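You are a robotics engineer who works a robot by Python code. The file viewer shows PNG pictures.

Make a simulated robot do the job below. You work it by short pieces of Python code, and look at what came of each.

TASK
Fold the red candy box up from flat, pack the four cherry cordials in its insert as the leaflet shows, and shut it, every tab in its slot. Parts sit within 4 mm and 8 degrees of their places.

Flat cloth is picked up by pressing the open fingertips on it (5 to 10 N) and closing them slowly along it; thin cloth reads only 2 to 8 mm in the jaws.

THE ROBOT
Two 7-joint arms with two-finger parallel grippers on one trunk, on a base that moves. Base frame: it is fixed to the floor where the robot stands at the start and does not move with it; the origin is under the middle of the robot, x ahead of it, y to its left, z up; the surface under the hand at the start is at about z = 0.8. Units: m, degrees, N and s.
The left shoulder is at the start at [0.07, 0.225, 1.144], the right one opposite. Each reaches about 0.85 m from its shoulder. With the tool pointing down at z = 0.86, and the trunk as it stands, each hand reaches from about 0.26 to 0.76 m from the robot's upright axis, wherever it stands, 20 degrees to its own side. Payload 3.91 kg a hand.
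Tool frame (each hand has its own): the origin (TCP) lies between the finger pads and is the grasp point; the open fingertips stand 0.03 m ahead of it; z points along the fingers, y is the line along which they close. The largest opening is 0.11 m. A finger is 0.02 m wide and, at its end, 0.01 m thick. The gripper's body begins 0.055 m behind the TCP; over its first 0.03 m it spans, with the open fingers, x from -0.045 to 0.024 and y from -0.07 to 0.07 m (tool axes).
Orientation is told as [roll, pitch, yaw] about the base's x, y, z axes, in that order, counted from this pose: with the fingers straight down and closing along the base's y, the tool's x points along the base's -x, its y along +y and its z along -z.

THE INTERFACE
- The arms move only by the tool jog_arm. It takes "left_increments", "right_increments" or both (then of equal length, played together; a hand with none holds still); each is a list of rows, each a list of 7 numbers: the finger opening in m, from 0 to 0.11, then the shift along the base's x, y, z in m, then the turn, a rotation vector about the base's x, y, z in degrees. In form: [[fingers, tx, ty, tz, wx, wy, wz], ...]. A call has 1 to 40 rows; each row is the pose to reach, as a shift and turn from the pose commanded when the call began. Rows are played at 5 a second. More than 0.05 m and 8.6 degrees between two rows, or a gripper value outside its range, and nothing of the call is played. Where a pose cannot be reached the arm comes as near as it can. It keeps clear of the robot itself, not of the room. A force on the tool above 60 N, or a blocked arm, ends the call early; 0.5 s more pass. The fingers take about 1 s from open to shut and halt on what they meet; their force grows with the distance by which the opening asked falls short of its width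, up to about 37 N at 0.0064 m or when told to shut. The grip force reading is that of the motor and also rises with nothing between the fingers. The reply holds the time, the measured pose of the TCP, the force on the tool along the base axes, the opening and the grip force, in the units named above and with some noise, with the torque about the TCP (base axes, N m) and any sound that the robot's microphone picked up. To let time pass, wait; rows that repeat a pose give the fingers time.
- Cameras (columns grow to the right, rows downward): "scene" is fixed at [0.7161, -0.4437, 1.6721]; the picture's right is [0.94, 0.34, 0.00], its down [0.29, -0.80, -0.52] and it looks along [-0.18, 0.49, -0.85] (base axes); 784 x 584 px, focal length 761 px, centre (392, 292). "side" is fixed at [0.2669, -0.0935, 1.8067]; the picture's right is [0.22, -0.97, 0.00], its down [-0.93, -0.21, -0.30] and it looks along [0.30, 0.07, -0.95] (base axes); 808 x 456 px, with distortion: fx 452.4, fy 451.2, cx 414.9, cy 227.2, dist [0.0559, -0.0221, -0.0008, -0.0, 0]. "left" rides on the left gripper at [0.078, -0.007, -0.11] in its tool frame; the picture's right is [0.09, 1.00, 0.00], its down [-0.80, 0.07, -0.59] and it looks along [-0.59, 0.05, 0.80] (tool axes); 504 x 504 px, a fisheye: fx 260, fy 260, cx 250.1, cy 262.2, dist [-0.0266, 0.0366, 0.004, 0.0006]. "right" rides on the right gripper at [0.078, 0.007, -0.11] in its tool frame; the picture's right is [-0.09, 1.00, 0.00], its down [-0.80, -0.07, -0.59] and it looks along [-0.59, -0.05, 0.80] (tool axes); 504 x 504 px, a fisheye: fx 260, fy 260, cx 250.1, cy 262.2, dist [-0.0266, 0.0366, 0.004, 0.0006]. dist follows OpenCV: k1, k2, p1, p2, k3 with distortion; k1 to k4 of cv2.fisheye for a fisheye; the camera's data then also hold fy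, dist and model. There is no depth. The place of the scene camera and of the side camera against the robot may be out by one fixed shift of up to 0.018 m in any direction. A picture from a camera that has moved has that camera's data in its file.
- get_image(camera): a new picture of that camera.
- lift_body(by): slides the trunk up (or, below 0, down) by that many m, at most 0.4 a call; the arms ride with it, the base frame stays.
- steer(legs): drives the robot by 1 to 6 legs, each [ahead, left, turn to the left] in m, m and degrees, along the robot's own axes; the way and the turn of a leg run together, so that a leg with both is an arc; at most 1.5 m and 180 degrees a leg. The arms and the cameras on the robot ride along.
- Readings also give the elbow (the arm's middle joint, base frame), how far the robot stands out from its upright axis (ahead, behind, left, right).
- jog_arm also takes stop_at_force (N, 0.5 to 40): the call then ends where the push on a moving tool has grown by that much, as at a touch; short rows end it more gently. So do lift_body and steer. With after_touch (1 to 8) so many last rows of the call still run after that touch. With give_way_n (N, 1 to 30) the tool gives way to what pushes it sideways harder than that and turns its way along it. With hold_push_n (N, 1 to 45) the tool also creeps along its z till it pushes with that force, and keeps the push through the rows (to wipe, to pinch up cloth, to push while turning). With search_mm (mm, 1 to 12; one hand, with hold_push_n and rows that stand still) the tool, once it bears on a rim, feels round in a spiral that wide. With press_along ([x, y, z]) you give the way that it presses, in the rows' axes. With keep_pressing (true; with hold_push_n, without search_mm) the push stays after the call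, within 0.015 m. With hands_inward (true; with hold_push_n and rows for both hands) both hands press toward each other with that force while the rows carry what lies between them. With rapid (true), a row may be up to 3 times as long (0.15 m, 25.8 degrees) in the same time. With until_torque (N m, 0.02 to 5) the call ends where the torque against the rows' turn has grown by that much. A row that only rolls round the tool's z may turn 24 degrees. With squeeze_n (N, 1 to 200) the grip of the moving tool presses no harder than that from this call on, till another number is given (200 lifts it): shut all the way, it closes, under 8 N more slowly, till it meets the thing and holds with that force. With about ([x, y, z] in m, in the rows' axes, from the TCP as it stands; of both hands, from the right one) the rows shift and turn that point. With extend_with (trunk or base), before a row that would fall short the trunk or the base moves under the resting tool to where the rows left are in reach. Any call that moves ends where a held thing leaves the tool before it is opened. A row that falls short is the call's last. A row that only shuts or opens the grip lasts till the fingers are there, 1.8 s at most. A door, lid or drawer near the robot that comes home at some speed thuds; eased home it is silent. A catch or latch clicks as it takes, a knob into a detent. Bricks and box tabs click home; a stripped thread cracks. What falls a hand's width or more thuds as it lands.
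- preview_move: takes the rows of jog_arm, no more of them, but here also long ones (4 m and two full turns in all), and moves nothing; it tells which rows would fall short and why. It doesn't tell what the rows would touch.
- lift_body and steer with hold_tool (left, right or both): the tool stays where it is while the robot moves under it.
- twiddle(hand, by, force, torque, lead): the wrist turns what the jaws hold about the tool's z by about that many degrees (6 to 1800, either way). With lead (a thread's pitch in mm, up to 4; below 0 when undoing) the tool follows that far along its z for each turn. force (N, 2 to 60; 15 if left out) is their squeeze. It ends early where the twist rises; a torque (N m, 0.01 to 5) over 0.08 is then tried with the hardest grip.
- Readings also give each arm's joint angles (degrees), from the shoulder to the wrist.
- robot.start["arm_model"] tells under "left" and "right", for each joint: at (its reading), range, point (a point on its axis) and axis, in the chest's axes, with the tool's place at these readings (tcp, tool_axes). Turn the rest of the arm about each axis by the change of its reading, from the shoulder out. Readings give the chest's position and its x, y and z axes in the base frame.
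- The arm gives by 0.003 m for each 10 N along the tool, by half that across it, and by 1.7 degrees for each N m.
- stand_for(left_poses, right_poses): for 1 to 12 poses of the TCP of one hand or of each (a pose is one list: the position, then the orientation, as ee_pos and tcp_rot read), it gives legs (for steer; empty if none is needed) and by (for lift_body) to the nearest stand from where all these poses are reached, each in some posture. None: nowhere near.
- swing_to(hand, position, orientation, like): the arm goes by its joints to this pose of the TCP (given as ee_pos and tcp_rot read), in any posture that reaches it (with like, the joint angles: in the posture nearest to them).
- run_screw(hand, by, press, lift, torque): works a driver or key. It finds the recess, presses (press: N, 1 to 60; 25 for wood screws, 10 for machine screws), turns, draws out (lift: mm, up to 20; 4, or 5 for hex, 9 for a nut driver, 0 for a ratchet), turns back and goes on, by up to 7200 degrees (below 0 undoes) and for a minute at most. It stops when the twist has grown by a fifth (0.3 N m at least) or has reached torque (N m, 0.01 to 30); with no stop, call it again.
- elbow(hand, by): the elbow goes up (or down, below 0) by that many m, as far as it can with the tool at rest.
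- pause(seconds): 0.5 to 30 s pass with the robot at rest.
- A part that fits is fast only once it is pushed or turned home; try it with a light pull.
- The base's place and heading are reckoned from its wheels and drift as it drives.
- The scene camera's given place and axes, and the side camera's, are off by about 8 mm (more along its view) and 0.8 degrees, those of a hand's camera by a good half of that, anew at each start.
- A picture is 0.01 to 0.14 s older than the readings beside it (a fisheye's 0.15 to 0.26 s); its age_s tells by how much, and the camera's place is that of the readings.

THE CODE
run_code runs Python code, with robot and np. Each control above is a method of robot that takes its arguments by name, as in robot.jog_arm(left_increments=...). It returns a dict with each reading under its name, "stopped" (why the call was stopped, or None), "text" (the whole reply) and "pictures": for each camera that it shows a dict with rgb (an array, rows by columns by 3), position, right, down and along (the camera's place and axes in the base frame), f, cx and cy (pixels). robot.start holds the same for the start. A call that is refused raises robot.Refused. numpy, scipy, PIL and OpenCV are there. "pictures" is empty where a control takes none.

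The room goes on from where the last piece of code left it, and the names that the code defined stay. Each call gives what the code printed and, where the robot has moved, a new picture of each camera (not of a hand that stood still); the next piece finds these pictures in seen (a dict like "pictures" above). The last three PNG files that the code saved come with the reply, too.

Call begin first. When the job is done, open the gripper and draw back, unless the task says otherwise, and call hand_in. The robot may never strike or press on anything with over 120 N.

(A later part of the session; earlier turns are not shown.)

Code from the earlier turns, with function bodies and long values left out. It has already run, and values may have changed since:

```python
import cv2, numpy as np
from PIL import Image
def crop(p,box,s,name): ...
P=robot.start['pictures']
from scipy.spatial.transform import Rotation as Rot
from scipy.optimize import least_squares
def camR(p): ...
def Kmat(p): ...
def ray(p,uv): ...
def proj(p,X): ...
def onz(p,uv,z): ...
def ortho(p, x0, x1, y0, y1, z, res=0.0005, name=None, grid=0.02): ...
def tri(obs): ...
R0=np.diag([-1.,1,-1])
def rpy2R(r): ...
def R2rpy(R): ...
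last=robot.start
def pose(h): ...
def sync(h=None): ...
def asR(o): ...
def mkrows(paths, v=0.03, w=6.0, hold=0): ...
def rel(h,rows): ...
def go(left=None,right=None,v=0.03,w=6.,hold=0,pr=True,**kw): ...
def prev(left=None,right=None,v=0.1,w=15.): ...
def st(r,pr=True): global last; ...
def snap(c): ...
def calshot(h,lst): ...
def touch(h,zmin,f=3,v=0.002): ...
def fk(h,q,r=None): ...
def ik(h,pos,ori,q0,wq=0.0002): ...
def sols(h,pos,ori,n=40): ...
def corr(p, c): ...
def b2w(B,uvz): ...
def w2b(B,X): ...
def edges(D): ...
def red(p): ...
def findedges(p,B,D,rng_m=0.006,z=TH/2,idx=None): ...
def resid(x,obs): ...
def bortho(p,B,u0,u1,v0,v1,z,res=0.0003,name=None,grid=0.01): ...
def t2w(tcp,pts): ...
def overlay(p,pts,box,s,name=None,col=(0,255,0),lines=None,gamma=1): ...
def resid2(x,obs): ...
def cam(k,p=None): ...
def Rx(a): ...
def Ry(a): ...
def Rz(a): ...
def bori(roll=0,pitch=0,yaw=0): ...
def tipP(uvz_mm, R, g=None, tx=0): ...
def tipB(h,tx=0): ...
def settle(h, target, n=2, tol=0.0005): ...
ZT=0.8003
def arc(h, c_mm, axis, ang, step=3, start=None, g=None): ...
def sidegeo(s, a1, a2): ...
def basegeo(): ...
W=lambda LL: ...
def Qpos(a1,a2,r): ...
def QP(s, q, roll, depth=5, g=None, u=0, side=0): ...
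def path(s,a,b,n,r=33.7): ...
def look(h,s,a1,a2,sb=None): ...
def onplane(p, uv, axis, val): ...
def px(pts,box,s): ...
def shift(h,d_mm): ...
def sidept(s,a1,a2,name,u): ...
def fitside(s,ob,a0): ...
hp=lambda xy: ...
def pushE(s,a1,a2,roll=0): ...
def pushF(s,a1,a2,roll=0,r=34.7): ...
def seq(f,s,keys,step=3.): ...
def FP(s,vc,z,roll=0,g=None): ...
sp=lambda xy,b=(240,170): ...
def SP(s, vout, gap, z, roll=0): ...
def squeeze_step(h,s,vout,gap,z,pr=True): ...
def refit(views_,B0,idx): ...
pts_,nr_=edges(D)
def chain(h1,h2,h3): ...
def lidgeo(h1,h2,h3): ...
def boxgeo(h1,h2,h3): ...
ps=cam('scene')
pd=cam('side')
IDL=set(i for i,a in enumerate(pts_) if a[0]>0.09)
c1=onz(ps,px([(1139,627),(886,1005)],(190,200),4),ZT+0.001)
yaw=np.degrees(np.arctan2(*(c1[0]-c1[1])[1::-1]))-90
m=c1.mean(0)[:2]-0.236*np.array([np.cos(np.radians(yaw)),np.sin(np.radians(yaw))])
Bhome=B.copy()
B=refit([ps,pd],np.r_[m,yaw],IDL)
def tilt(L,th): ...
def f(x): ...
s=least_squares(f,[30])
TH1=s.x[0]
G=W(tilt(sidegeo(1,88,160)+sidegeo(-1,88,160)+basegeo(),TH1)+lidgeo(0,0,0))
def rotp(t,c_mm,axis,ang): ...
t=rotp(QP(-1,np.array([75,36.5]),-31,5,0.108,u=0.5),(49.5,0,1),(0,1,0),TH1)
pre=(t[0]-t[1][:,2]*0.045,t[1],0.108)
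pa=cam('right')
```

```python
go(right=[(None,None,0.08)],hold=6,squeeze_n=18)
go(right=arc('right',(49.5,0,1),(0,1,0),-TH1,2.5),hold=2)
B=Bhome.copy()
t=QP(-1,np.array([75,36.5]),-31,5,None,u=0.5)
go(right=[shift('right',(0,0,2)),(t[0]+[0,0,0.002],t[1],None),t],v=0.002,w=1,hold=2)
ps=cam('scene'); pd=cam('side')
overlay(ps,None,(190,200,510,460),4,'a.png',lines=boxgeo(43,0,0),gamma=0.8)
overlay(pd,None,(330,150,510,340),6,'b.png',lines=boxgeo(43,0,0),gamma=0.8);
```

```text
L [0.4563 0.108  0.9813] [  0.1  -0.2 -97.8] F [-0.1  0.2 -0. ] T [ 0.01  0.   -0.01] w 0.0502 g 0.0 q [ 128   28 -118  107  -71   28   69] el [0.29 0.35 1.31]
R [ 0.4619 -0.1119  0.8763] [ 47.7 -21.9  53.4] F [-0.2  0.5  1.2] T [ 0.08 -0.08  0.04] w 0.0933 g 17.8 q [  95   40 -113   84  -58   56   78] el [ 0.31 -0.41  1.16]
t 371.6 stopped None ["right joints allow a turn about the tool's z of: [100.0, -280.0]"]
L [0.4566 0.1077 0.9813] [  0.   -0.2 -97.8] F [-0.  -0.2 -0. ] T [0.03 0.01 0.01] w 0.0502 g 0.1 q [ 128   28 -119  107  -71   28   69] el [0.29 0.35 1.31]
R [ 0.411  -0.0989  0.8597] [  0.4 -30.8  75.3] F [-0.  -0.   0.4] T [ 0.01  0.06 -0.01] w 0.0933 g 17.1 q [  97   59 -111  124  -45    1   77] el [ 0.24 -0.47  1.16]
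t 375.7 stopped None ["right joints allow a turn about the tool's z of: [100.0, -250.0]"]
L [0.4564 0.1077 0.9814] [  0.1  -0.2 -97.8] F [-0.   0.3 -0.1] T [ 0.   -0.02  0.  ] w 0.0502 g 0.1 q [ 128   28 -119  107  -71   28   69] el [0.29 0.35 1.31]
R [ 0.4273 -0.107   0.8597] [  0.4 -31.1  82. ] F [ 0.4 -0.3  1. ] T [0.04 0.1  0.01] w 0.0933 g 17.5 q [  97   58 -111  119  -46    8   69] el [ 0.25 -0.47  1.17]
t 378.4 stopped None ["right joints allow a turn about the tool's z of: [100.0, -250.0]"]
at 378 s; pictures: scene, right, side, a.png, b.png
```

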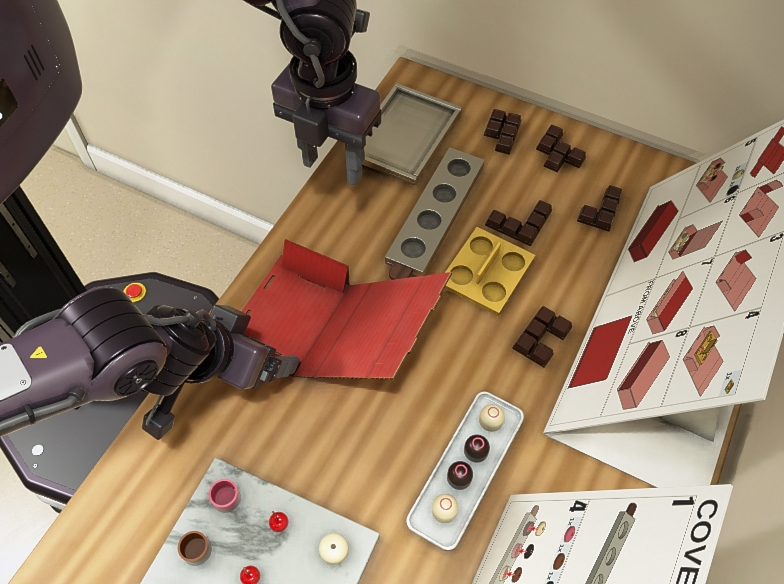

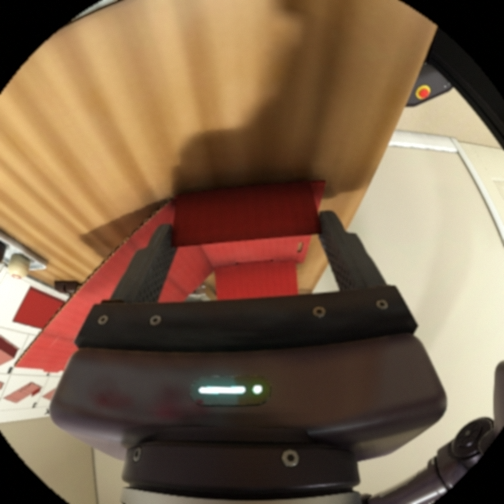

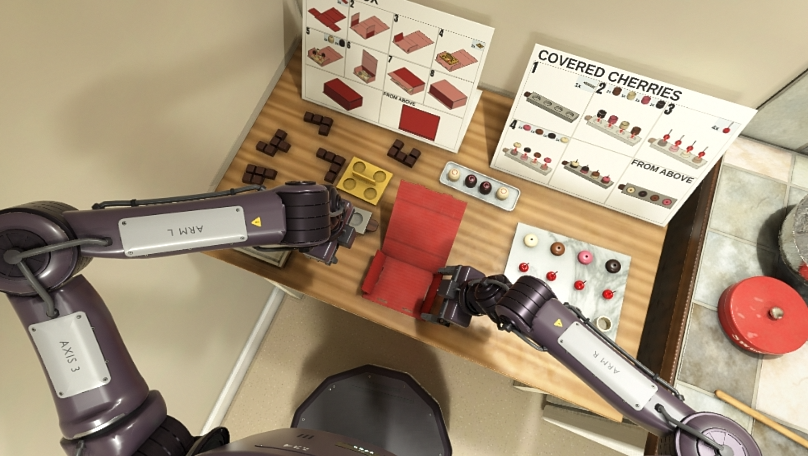

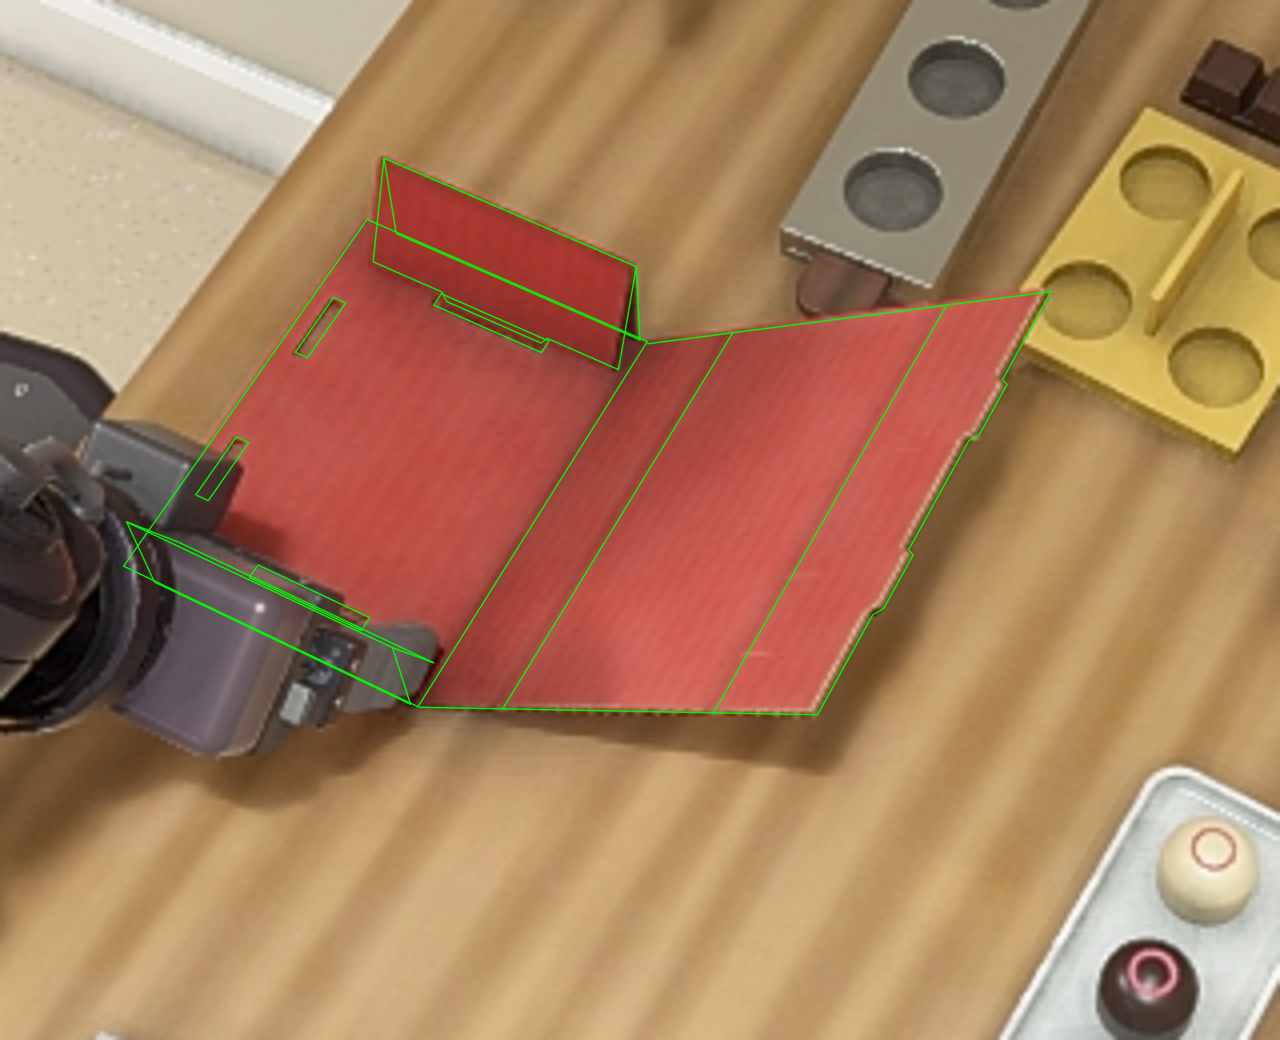

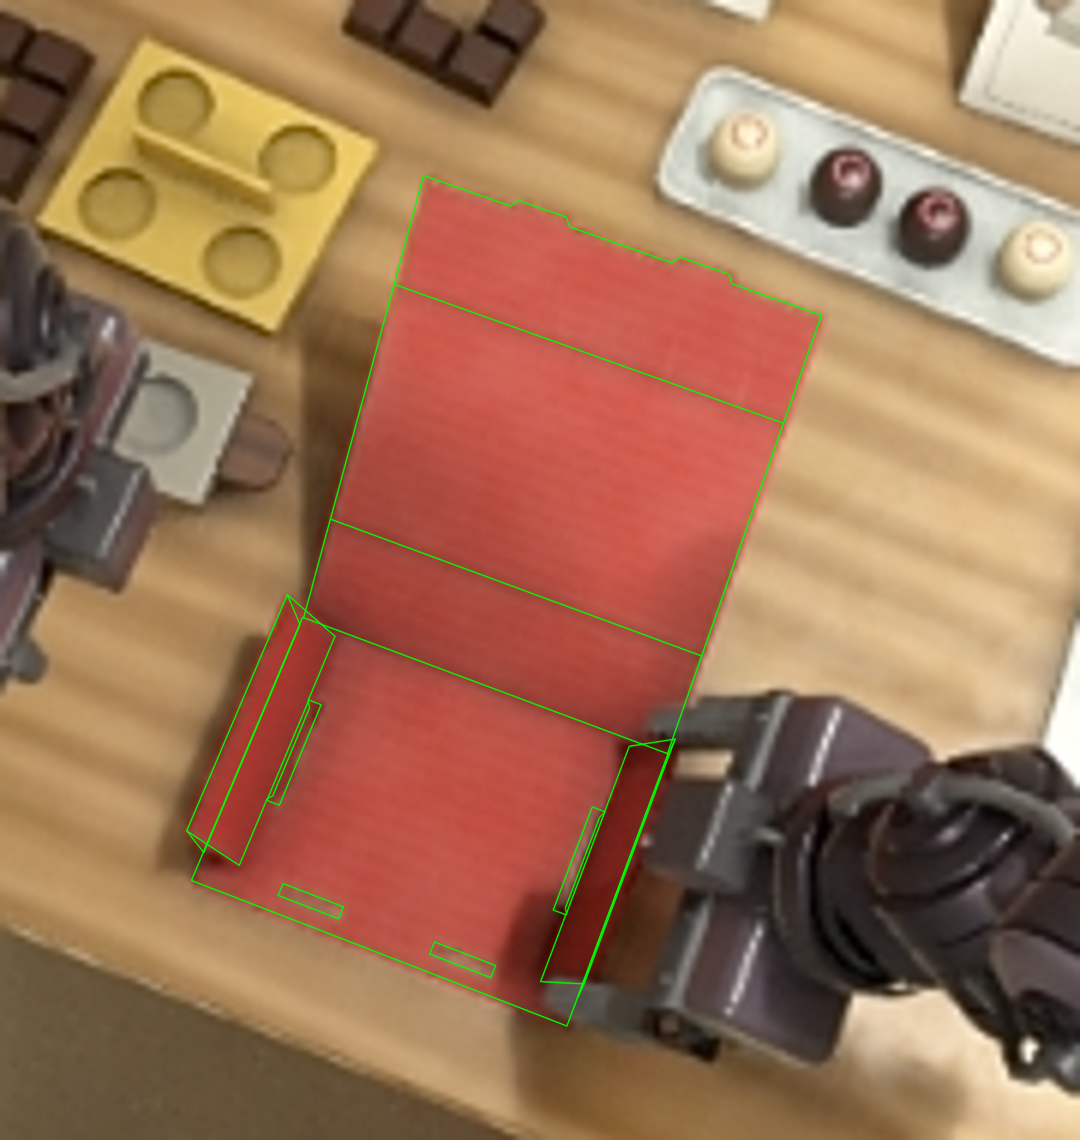

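```python
sync('left')
go(left=[((0.56,0.14,0.99),(0,0,-100),0.06),((0.655,0.11,0.94),(0,0,-101),0.06)],hold=3)
pi1=cam('left'); ps=cam('scene',P['scene'])
Bi=np.array([0.66,0.125,-11.])
a=bortho(pi1,Bi,-0.065,0.065,-0.075,0.075,0.008,0.00015)
b=bortho(ps,Bi,-0.065,0.065,-0.075,0.075,0.008,0.00015)
Image.fromarray(a).save('a.png'); Image.fromarray(b).save('b.png')
overlay(pi1,None,(130,90,370,290),5,'c.png');
```

```text
L [0.6545 0.1118 0.9392] [  -0.1    0.1 -101. ] F [-0.   0.1  0. ] T [-0.02  0.02 -0.03] w 0.0601 g 0.1 q [ 109   -3 -140   42  -68   49   35] el [0.35 0.2  1.23]
R [ 0.4272 -0.1074  0.8596] [  0.4 -30.9  81.9] F [0.3 0.2 1.9] T [0.05 0.15 0.  ] w 0.0933 g 17.3 q [  97   58 -111  119  -46    8   69] el [ 0.25 -0.47  1.17]
t 381.5 stopped None ["left joints allow a turn about the tool's z of: [210.0, -150.0]"]
at 381 s; pictures: scene, left, side, a.png, b.png, c.png
```

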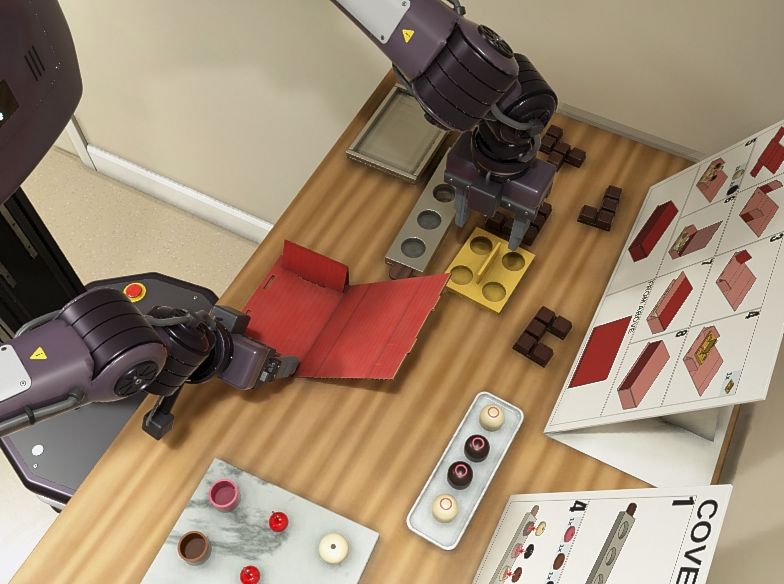

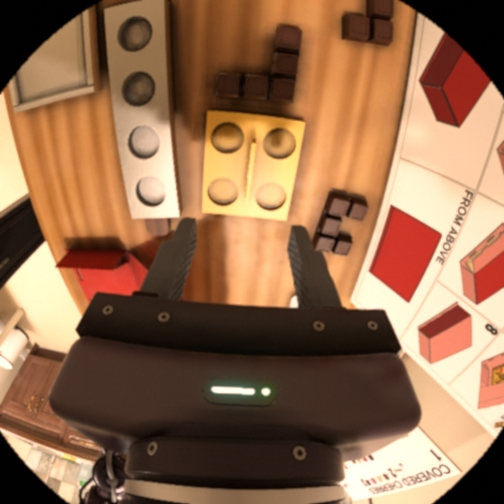

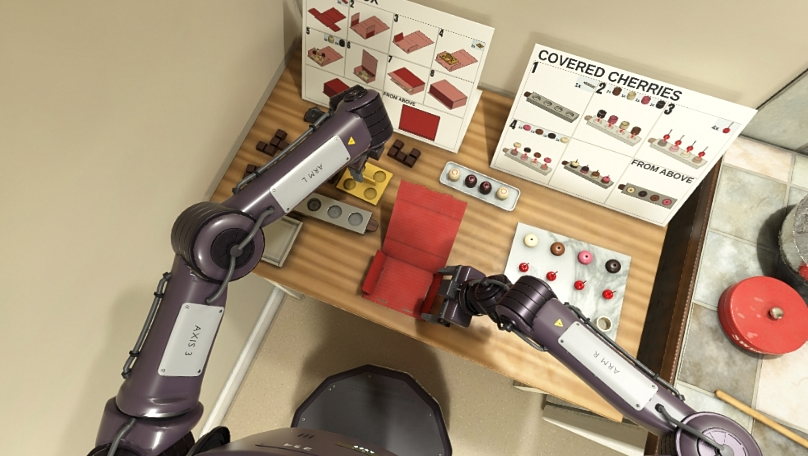

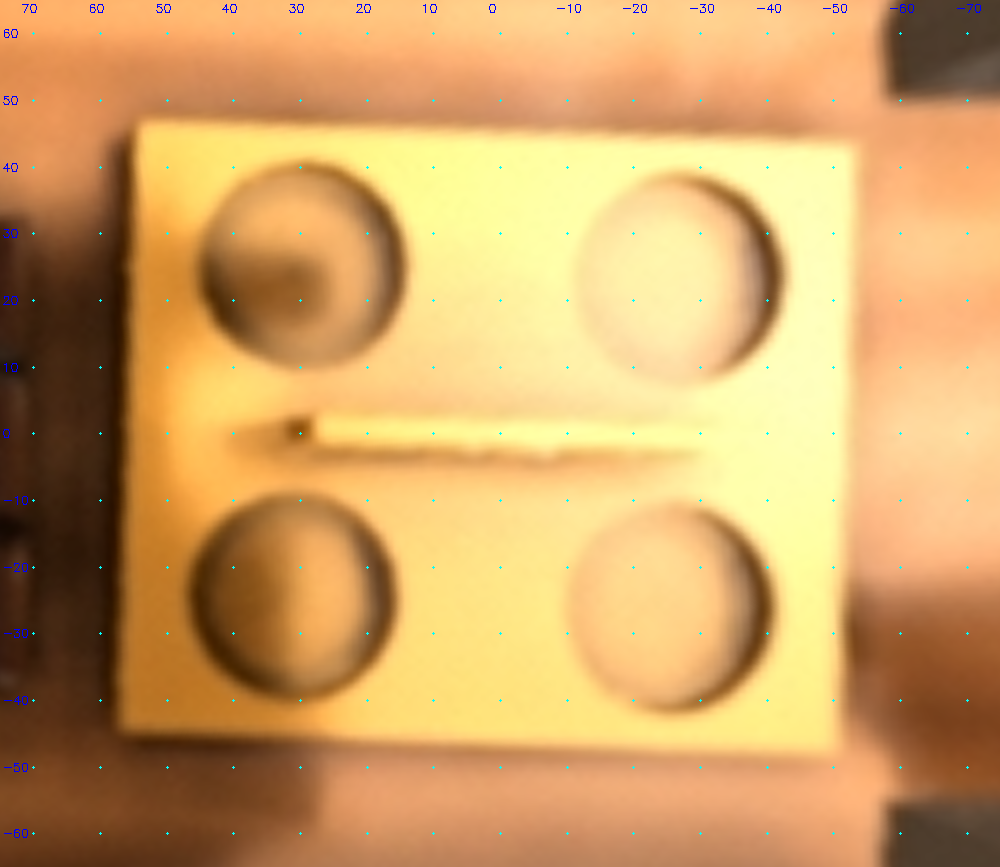

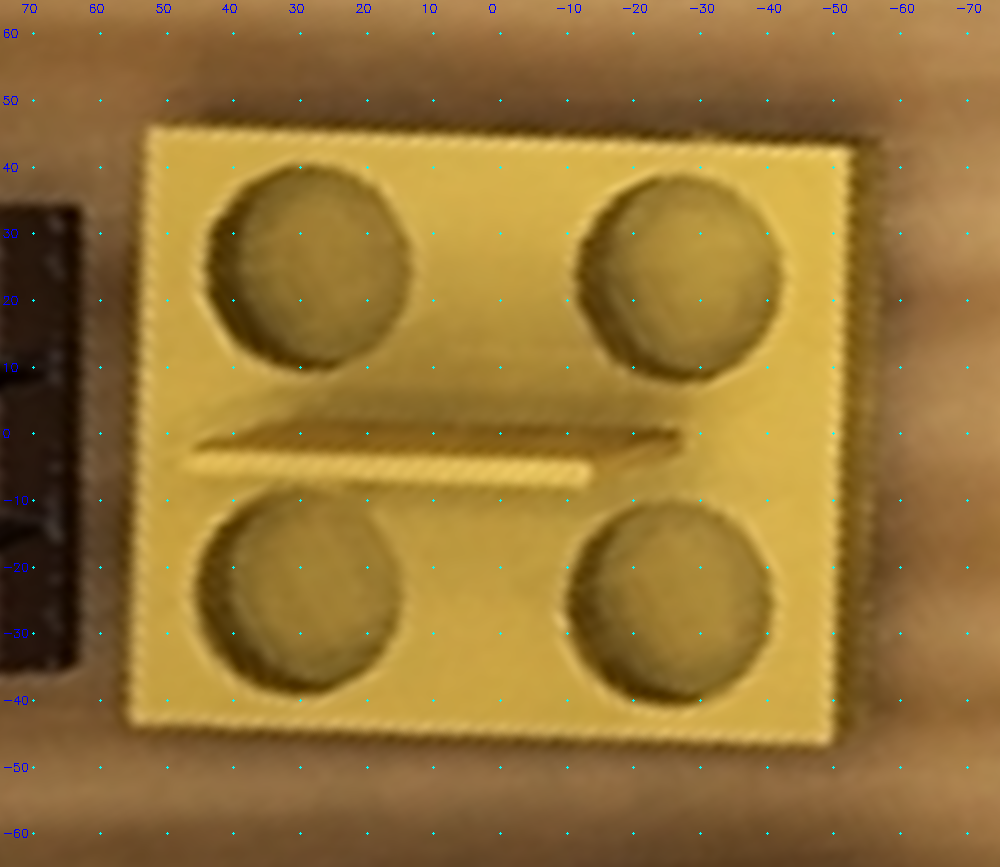

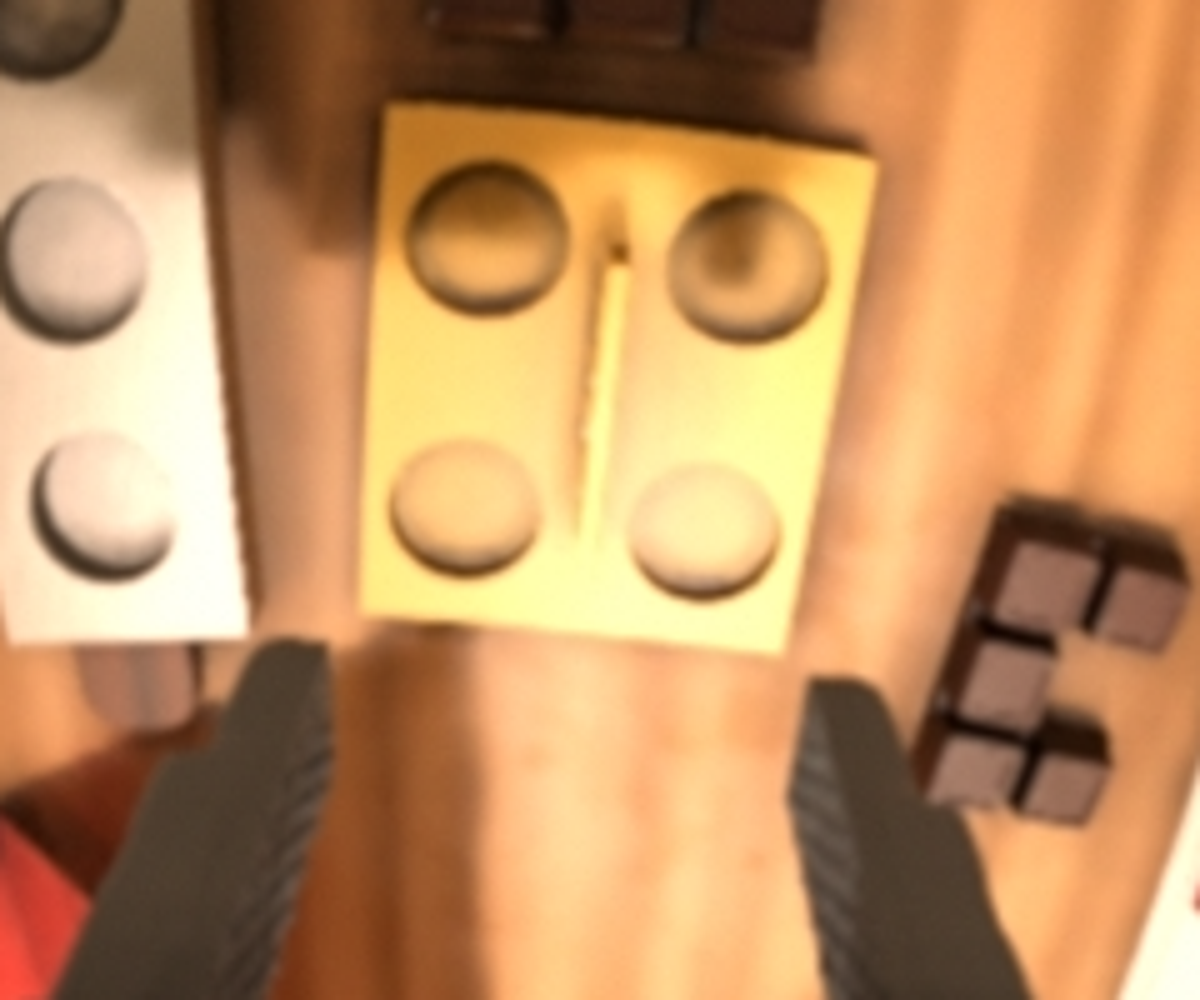

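```python
ci=b2w(Bi,[-0.0005,0.0014,0])[0]; Bi=np.array([ci[0],ci[1],-12.65]); print(Bi)
def vpose(Bx,uvz,yaw=-90,g=None,pitch=0):
    R=Rz(Bx[2])@Ry(pitch)@Rz(yaw)@R0
    return (b2w(Bx,np.array(uvz)/1000.)[0]-R@np.array([0,0,0.03]),R,g)
go(left=[vpose(Bi,(0,0,50),g=0.028)],v=0.015,hold=3); print(w2b(Bi,pose('left')[0])*1000)
go(left=[vpose(Bi,(0,0,14),g=0.028)],v=0.006,hold=2); print(w2b(Bi,pose('left')[0])*1000)
overlay(cam('left'),None,(110,110,390,310),4.5,'a.png');
```

```text
[  0.6598   0.1265 -12.65  ]
L [0.6595 0.1302 0.8803] [  -0.2    0.  -102.6] F [ 0.1 -0.1  0.1] T [-0.01 -0.01 -0.01] w 0.028 g 0.0 q [ 102   -1 -137   39  -66   43   32] el [0.36 0.21 1.2 ]
R [ 0.4272 -0.1074  0.8596] [  0.4 -30.9  82. ] F [0.  0.  2.1] T [ 0.04  0.13 -0.02] w 0.0933 g 17.7 q [  97   58 -111  119  -46    8   69] el [ 0.25 -0.47  1.17]
t 383.1 stopped None ["left joints allow a turn about the tool's z of: [210.0, -160.0]"]
[[-1.0865  3.5793 80.    ]]
L [0.6603 0.1285 0.8415] [  -0.2    0.  -102.6] F [ 0.1 -0.5  0.3] T [0.   0.01 0.01] w 0.028 g 0.1 q [  96   -2 -136   34  -65   40   30] el [0.37 0.2  1.17]
R [ 0.4272 -0.1075  0.8596] [  0.4 -30.9  81.9] F [-0.3 -0.4  2.4] T [ 0.06  0.15 -0.01] w 0.0933 g 17.4 q [  97   58 -111  119  -46    8   69] el [ 0.24 -0.47  1.17]
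t 384.8 stopped None ["left joints allow a turn about the tool's z of: [210.0, -160.0]"]
[[ 0.0663  2.0957 41.2   ]]
at 385 s; pictures: scene, left, side, a.png
```

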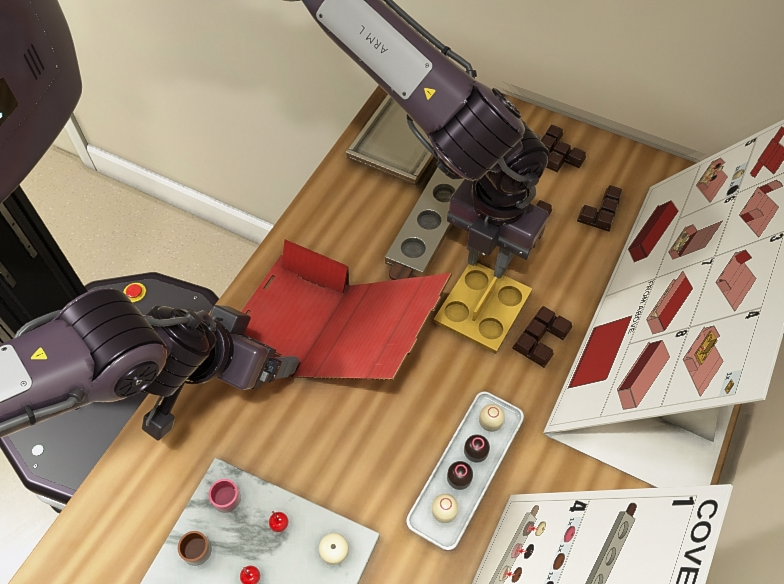

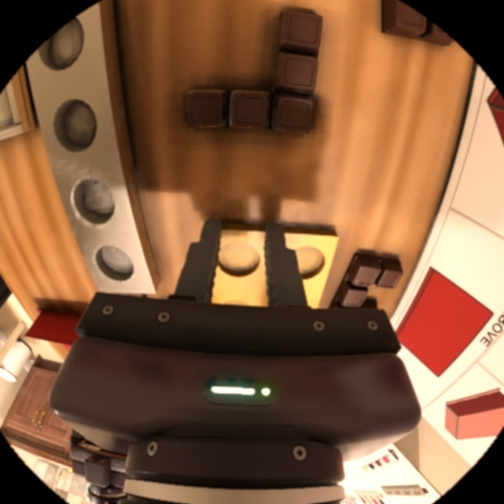

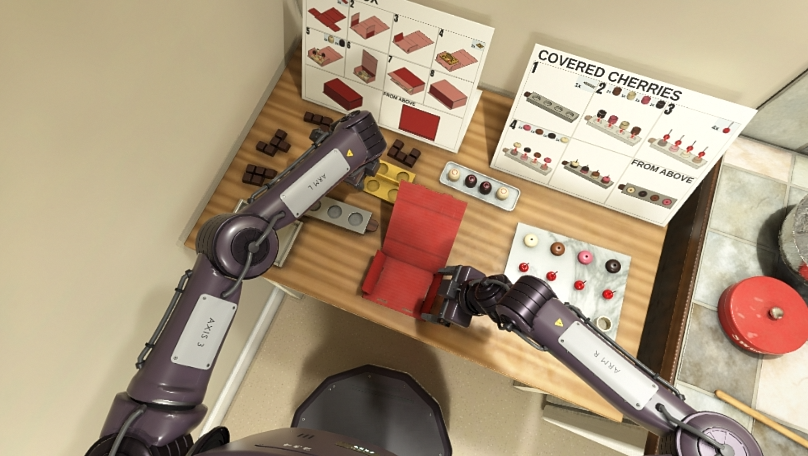

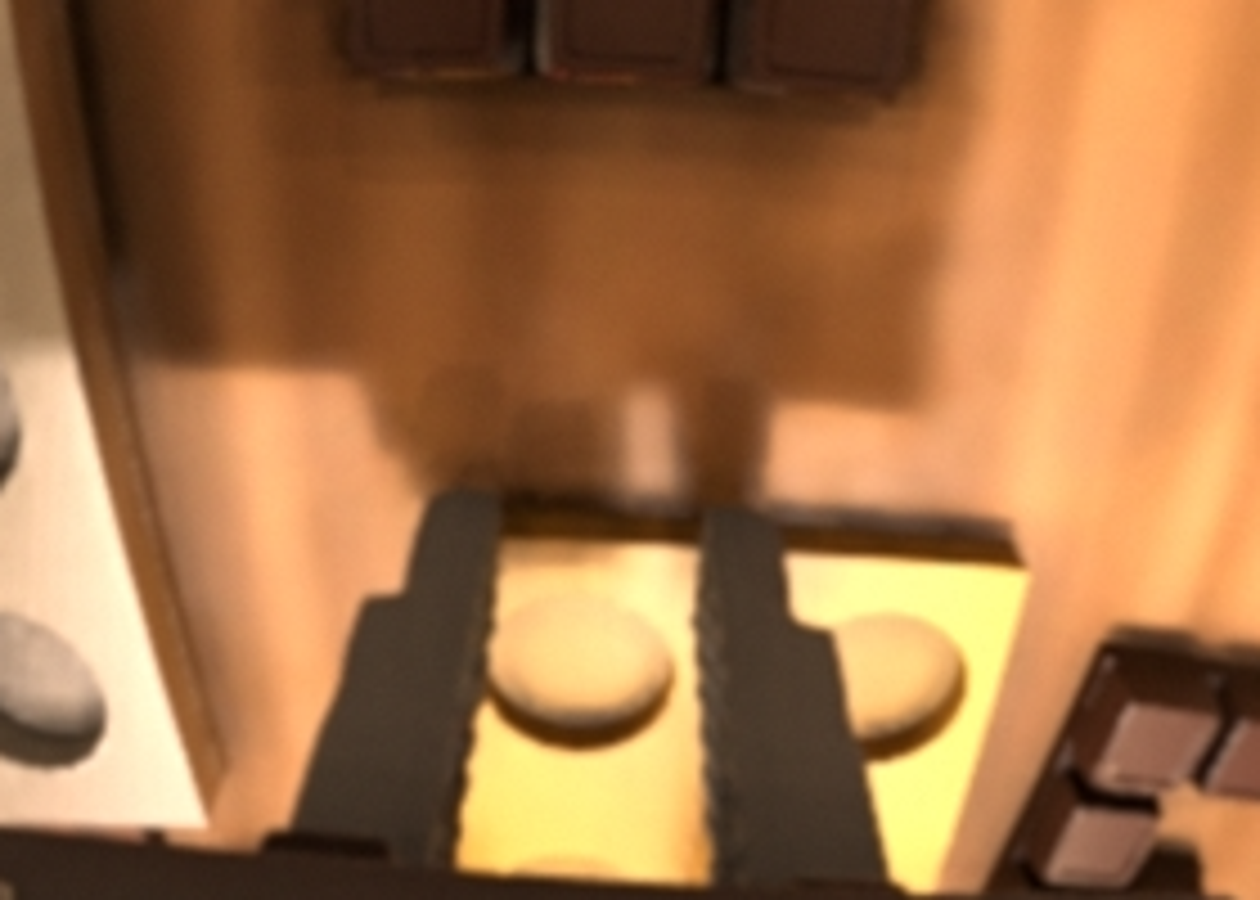

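```python
pi2=cam('left'); print(last['chest position'])
go(left=[vpose(Bi,(0,0,70),g=0.028),vpose(Bi,(10,-30,110),g=0.07)],v=0.01,hold=3)
pi3=cam('left'); ps=cam('scene')
c=onz(ps,[(469,264),(532,283),(498,350),(436,321)],ZT+0.008); print(c,c.mean(0))
Bi2=np.array([c.mean(0)[0],c.mean(0)[1],-12.])
Image.fromarray(bortho(pi3,Bi2,-0.065,0.065,-0.075,0.075,0.008,0.00015)).save('a.png')
Image.fromarray(bortho(ps,Bi2,-0.065,0.065,-0.075,0.075,0.008,0.00015)).save('b.png')
a=Image.fromarray(P['scene']['rgb']).crop((420,170,620,380)).resize((700,735),Image.LANCZOS); b=Image.fromarray(ps['rgb']).crop((420,170,620,380)).resize((700,735),Image.LANCZOS)
Image.fromarray(np.hstack([np.array(a),np.array(b)])).save('c.png')
```

```text
[0.0046, -0.001, 1.1537]
L [0.6639 0.0964 0.9376] [  -0.5    0.2 -102.7] F [-0.2 -0.2  0.2] T [0.01 0.03 0.02] w 0.07 g 0.0 q [ 104  -10 -145   28  -71   56   29] el [0.36 0.16 1.21]
R [ 0.4272 -0.1074  0.8596] [  0.4 -30.9  81.9] F [ 0.1 -0.   2. ] T [ 0.01  0.17 -0.01] w 0.0933 g 17.8 q [  97   58 -111  119  -46    8   69] el [ 0.25 -0.47  1.17]
t 387.9 stopped None ["left joints allow a turn about the tool's z of: [210.0, -150.0]"]
[[0.6357 0.1247 0.8083]
 [0.722  0.1231 0.8083]
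 [0.7052 0.0131 0.8083]
 [0.62   0.0273 0.8083]] [0.6707 0.072  0.8083]
at 388 s; pictures: scene, left, side, a.png, b.png, c.png
```

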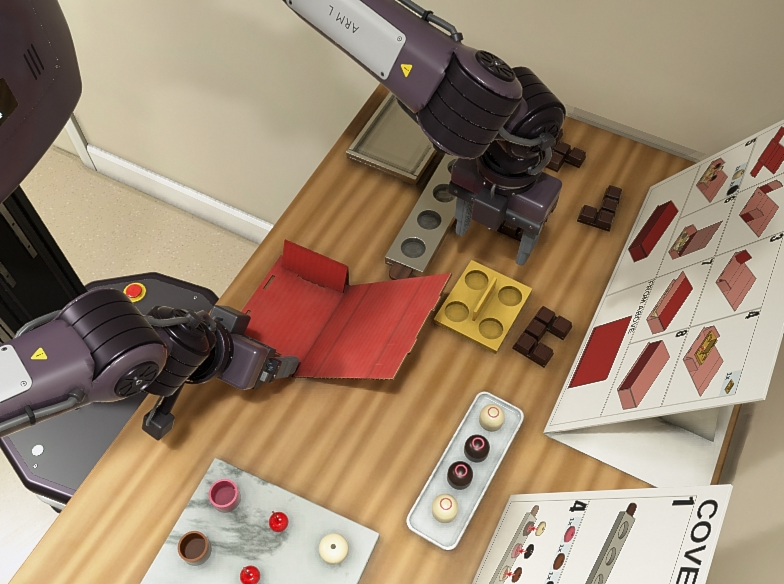

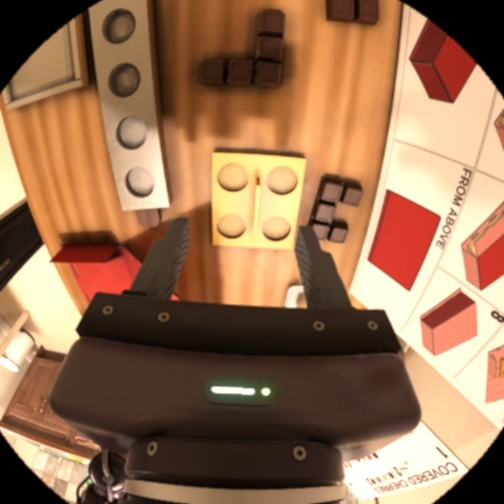

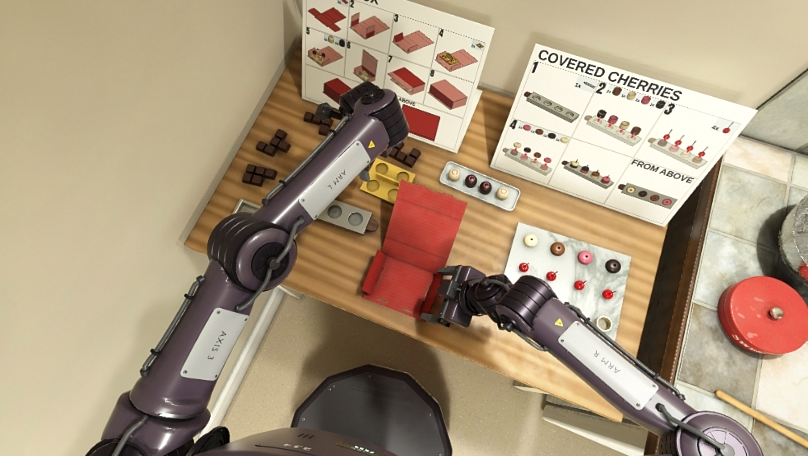

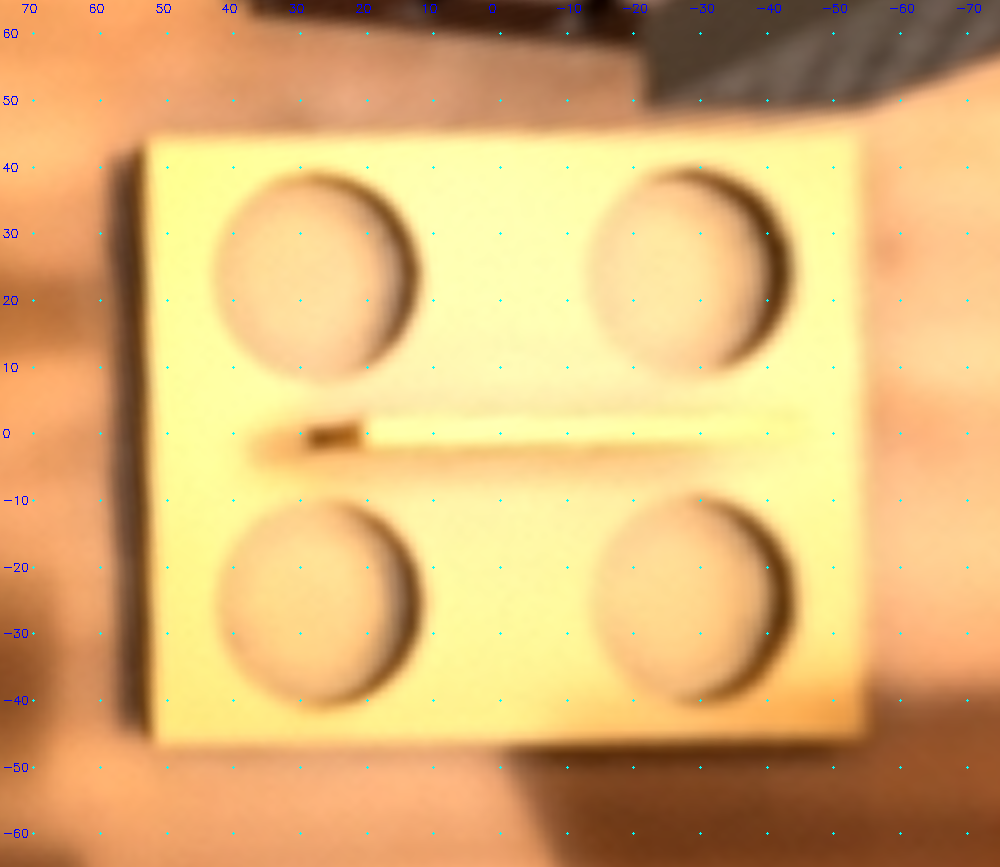

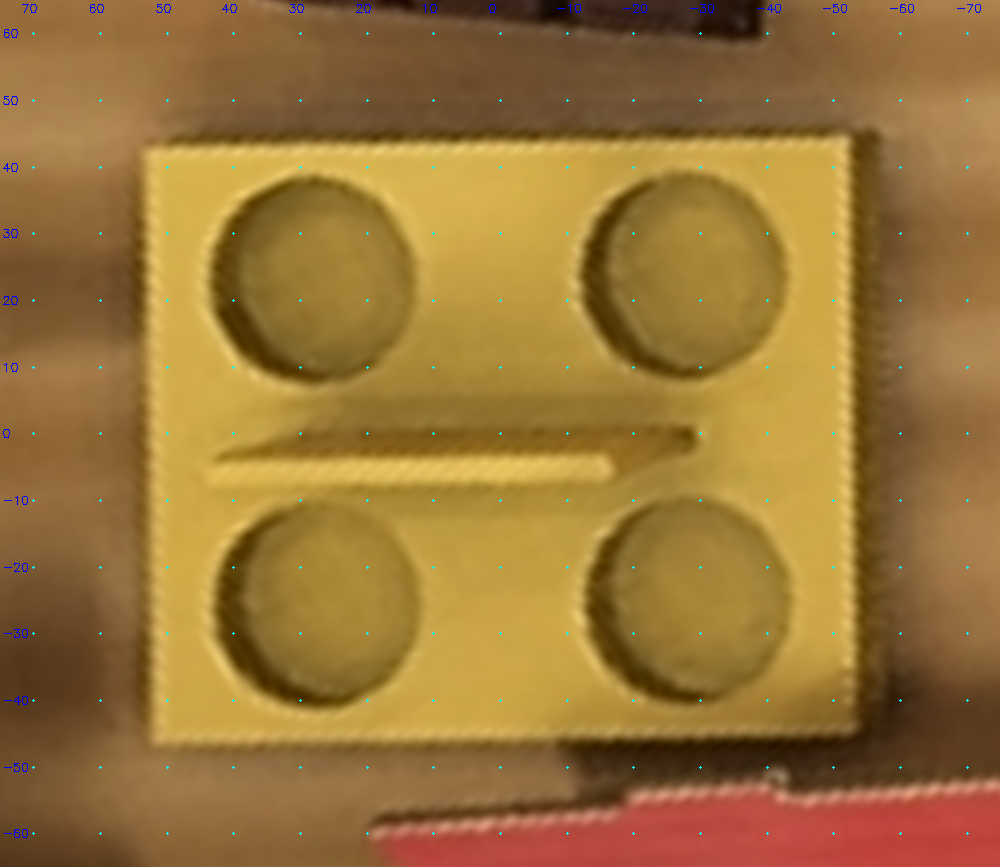

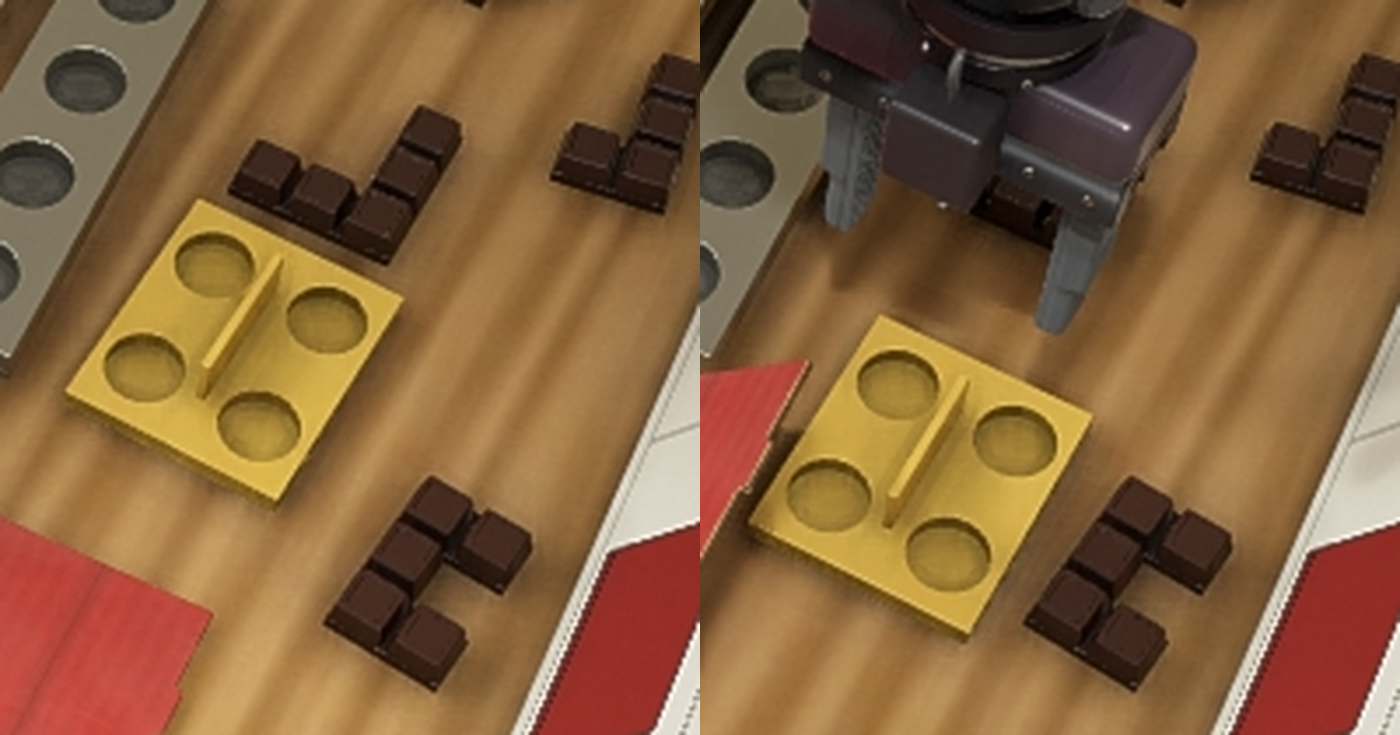

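```python
ci=b2w(Bi2,[-0.0006,-0.0007,0])[0]; Bi=np.array([ci[0],ci[1],-11.3]); print(Bi)
def insgeo(Bx,z0=0):
    z=z0+0.008; L=[[(-0.045,-0.0528,z),(0.045,-0.0528,z),(0.045,0.0528,z),(-0.045,0.0528,z),(-0.045,-0.0528,z)]]
    a=np.linspace(0,2*np.pi,17)
    for su in(1,-1):
        for sv in(1,-1): L.append(np.c_[su*0.0247+0.0155*np.cos(a),sv*0.0278+0.0155*np.sin(a),np.full(17,z)])
    L.append([(0,-0.029,z),(0,-0.029,z+0.024),(0,0.029,z+0.024),(0,0.029,z)])
    return [b2w(Bx,l) for l in L]
sync('left')
go(left=[vpose(Bi,(0,0,70),g=0.03),vpose(Bi,(0,0,42),g=0.03)],v=0.008,hold=3); print(w2b(Bi,pose('left')[0])*1000)
overlay(cam('left'),None,(110,110,390,310),4.5,'a.png',lines=insgeo(Bi))
go(left=[vpose(Bi,(0,0,16),g=0.03)],v=0.004,hold=2,stop_at_force=3); print(w2b(Bi,pose('left')[0])*1000)
overlay(cam('left'),None,(110,110,390,310),4.5,'b.png',lines=insgeo(Bi));
```

```text
[  0.67     0.0715 -11.3   ]
L [0.6668 0.0758 0.9081] [   0.6   -0.1 -101.6] F [-0.3  0.   0.2] T [0.02 0.   0.01] w 0.0298 g 0.1 q [ 103  -11 -145   31  -64   54   37] el [0.36 0.16 1.2 ]
R [ 0.4271 -0.1075  0.8596] [  0.4 -30.9  81.9] F [-0.9 -0.2  2. ] T [ 0.05  0.15 -0.03] w 0.0933 g 17.5 q [  97   58 -111  119  -46    8   69] el [ 0.24 -0.47  1.16]
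t 389.5 stopped None ['left hand out of reach, approached as far as the arm can: row 6 (row 6: joint 3 at its end (1 is at the shoulder); short by 0.008 m and 0.0 degrees)', "left joints allow a turn about the tool's z of: [210.0, -140.0]"]
[[ -3.9923   3.6275 107.8   ]]
L [0.6653 0.0745 0.8816] [   0.6   -0.1 -101.6] F [ 0.1 -0.1 -0.1] T [-0.01 -0.01 -0.02] w 0.0298 g 0.0 q [ 100  -10 -144   30  -62   52   38] el [0.36 0.16 1.18]
R [ 0.4271 -0.1075  0.8596] [  0.4 -30.9  81.9] F [-0.2  0.2  1.6] T [ 0.05  0.14 -0.01] w 0.0933 g 17.7 q [  97   58 -111  119  -46    8   69] el [ 0.24 -0.47  1.16]
t 391.5 stopped None ["left joints allow a turn about the tool's z of: [210.0, -140.0]"]
[[-5.2085  2.0588 81.3   ]]
at 392 s; pictures: scene, left, side, a.png, b.png
```

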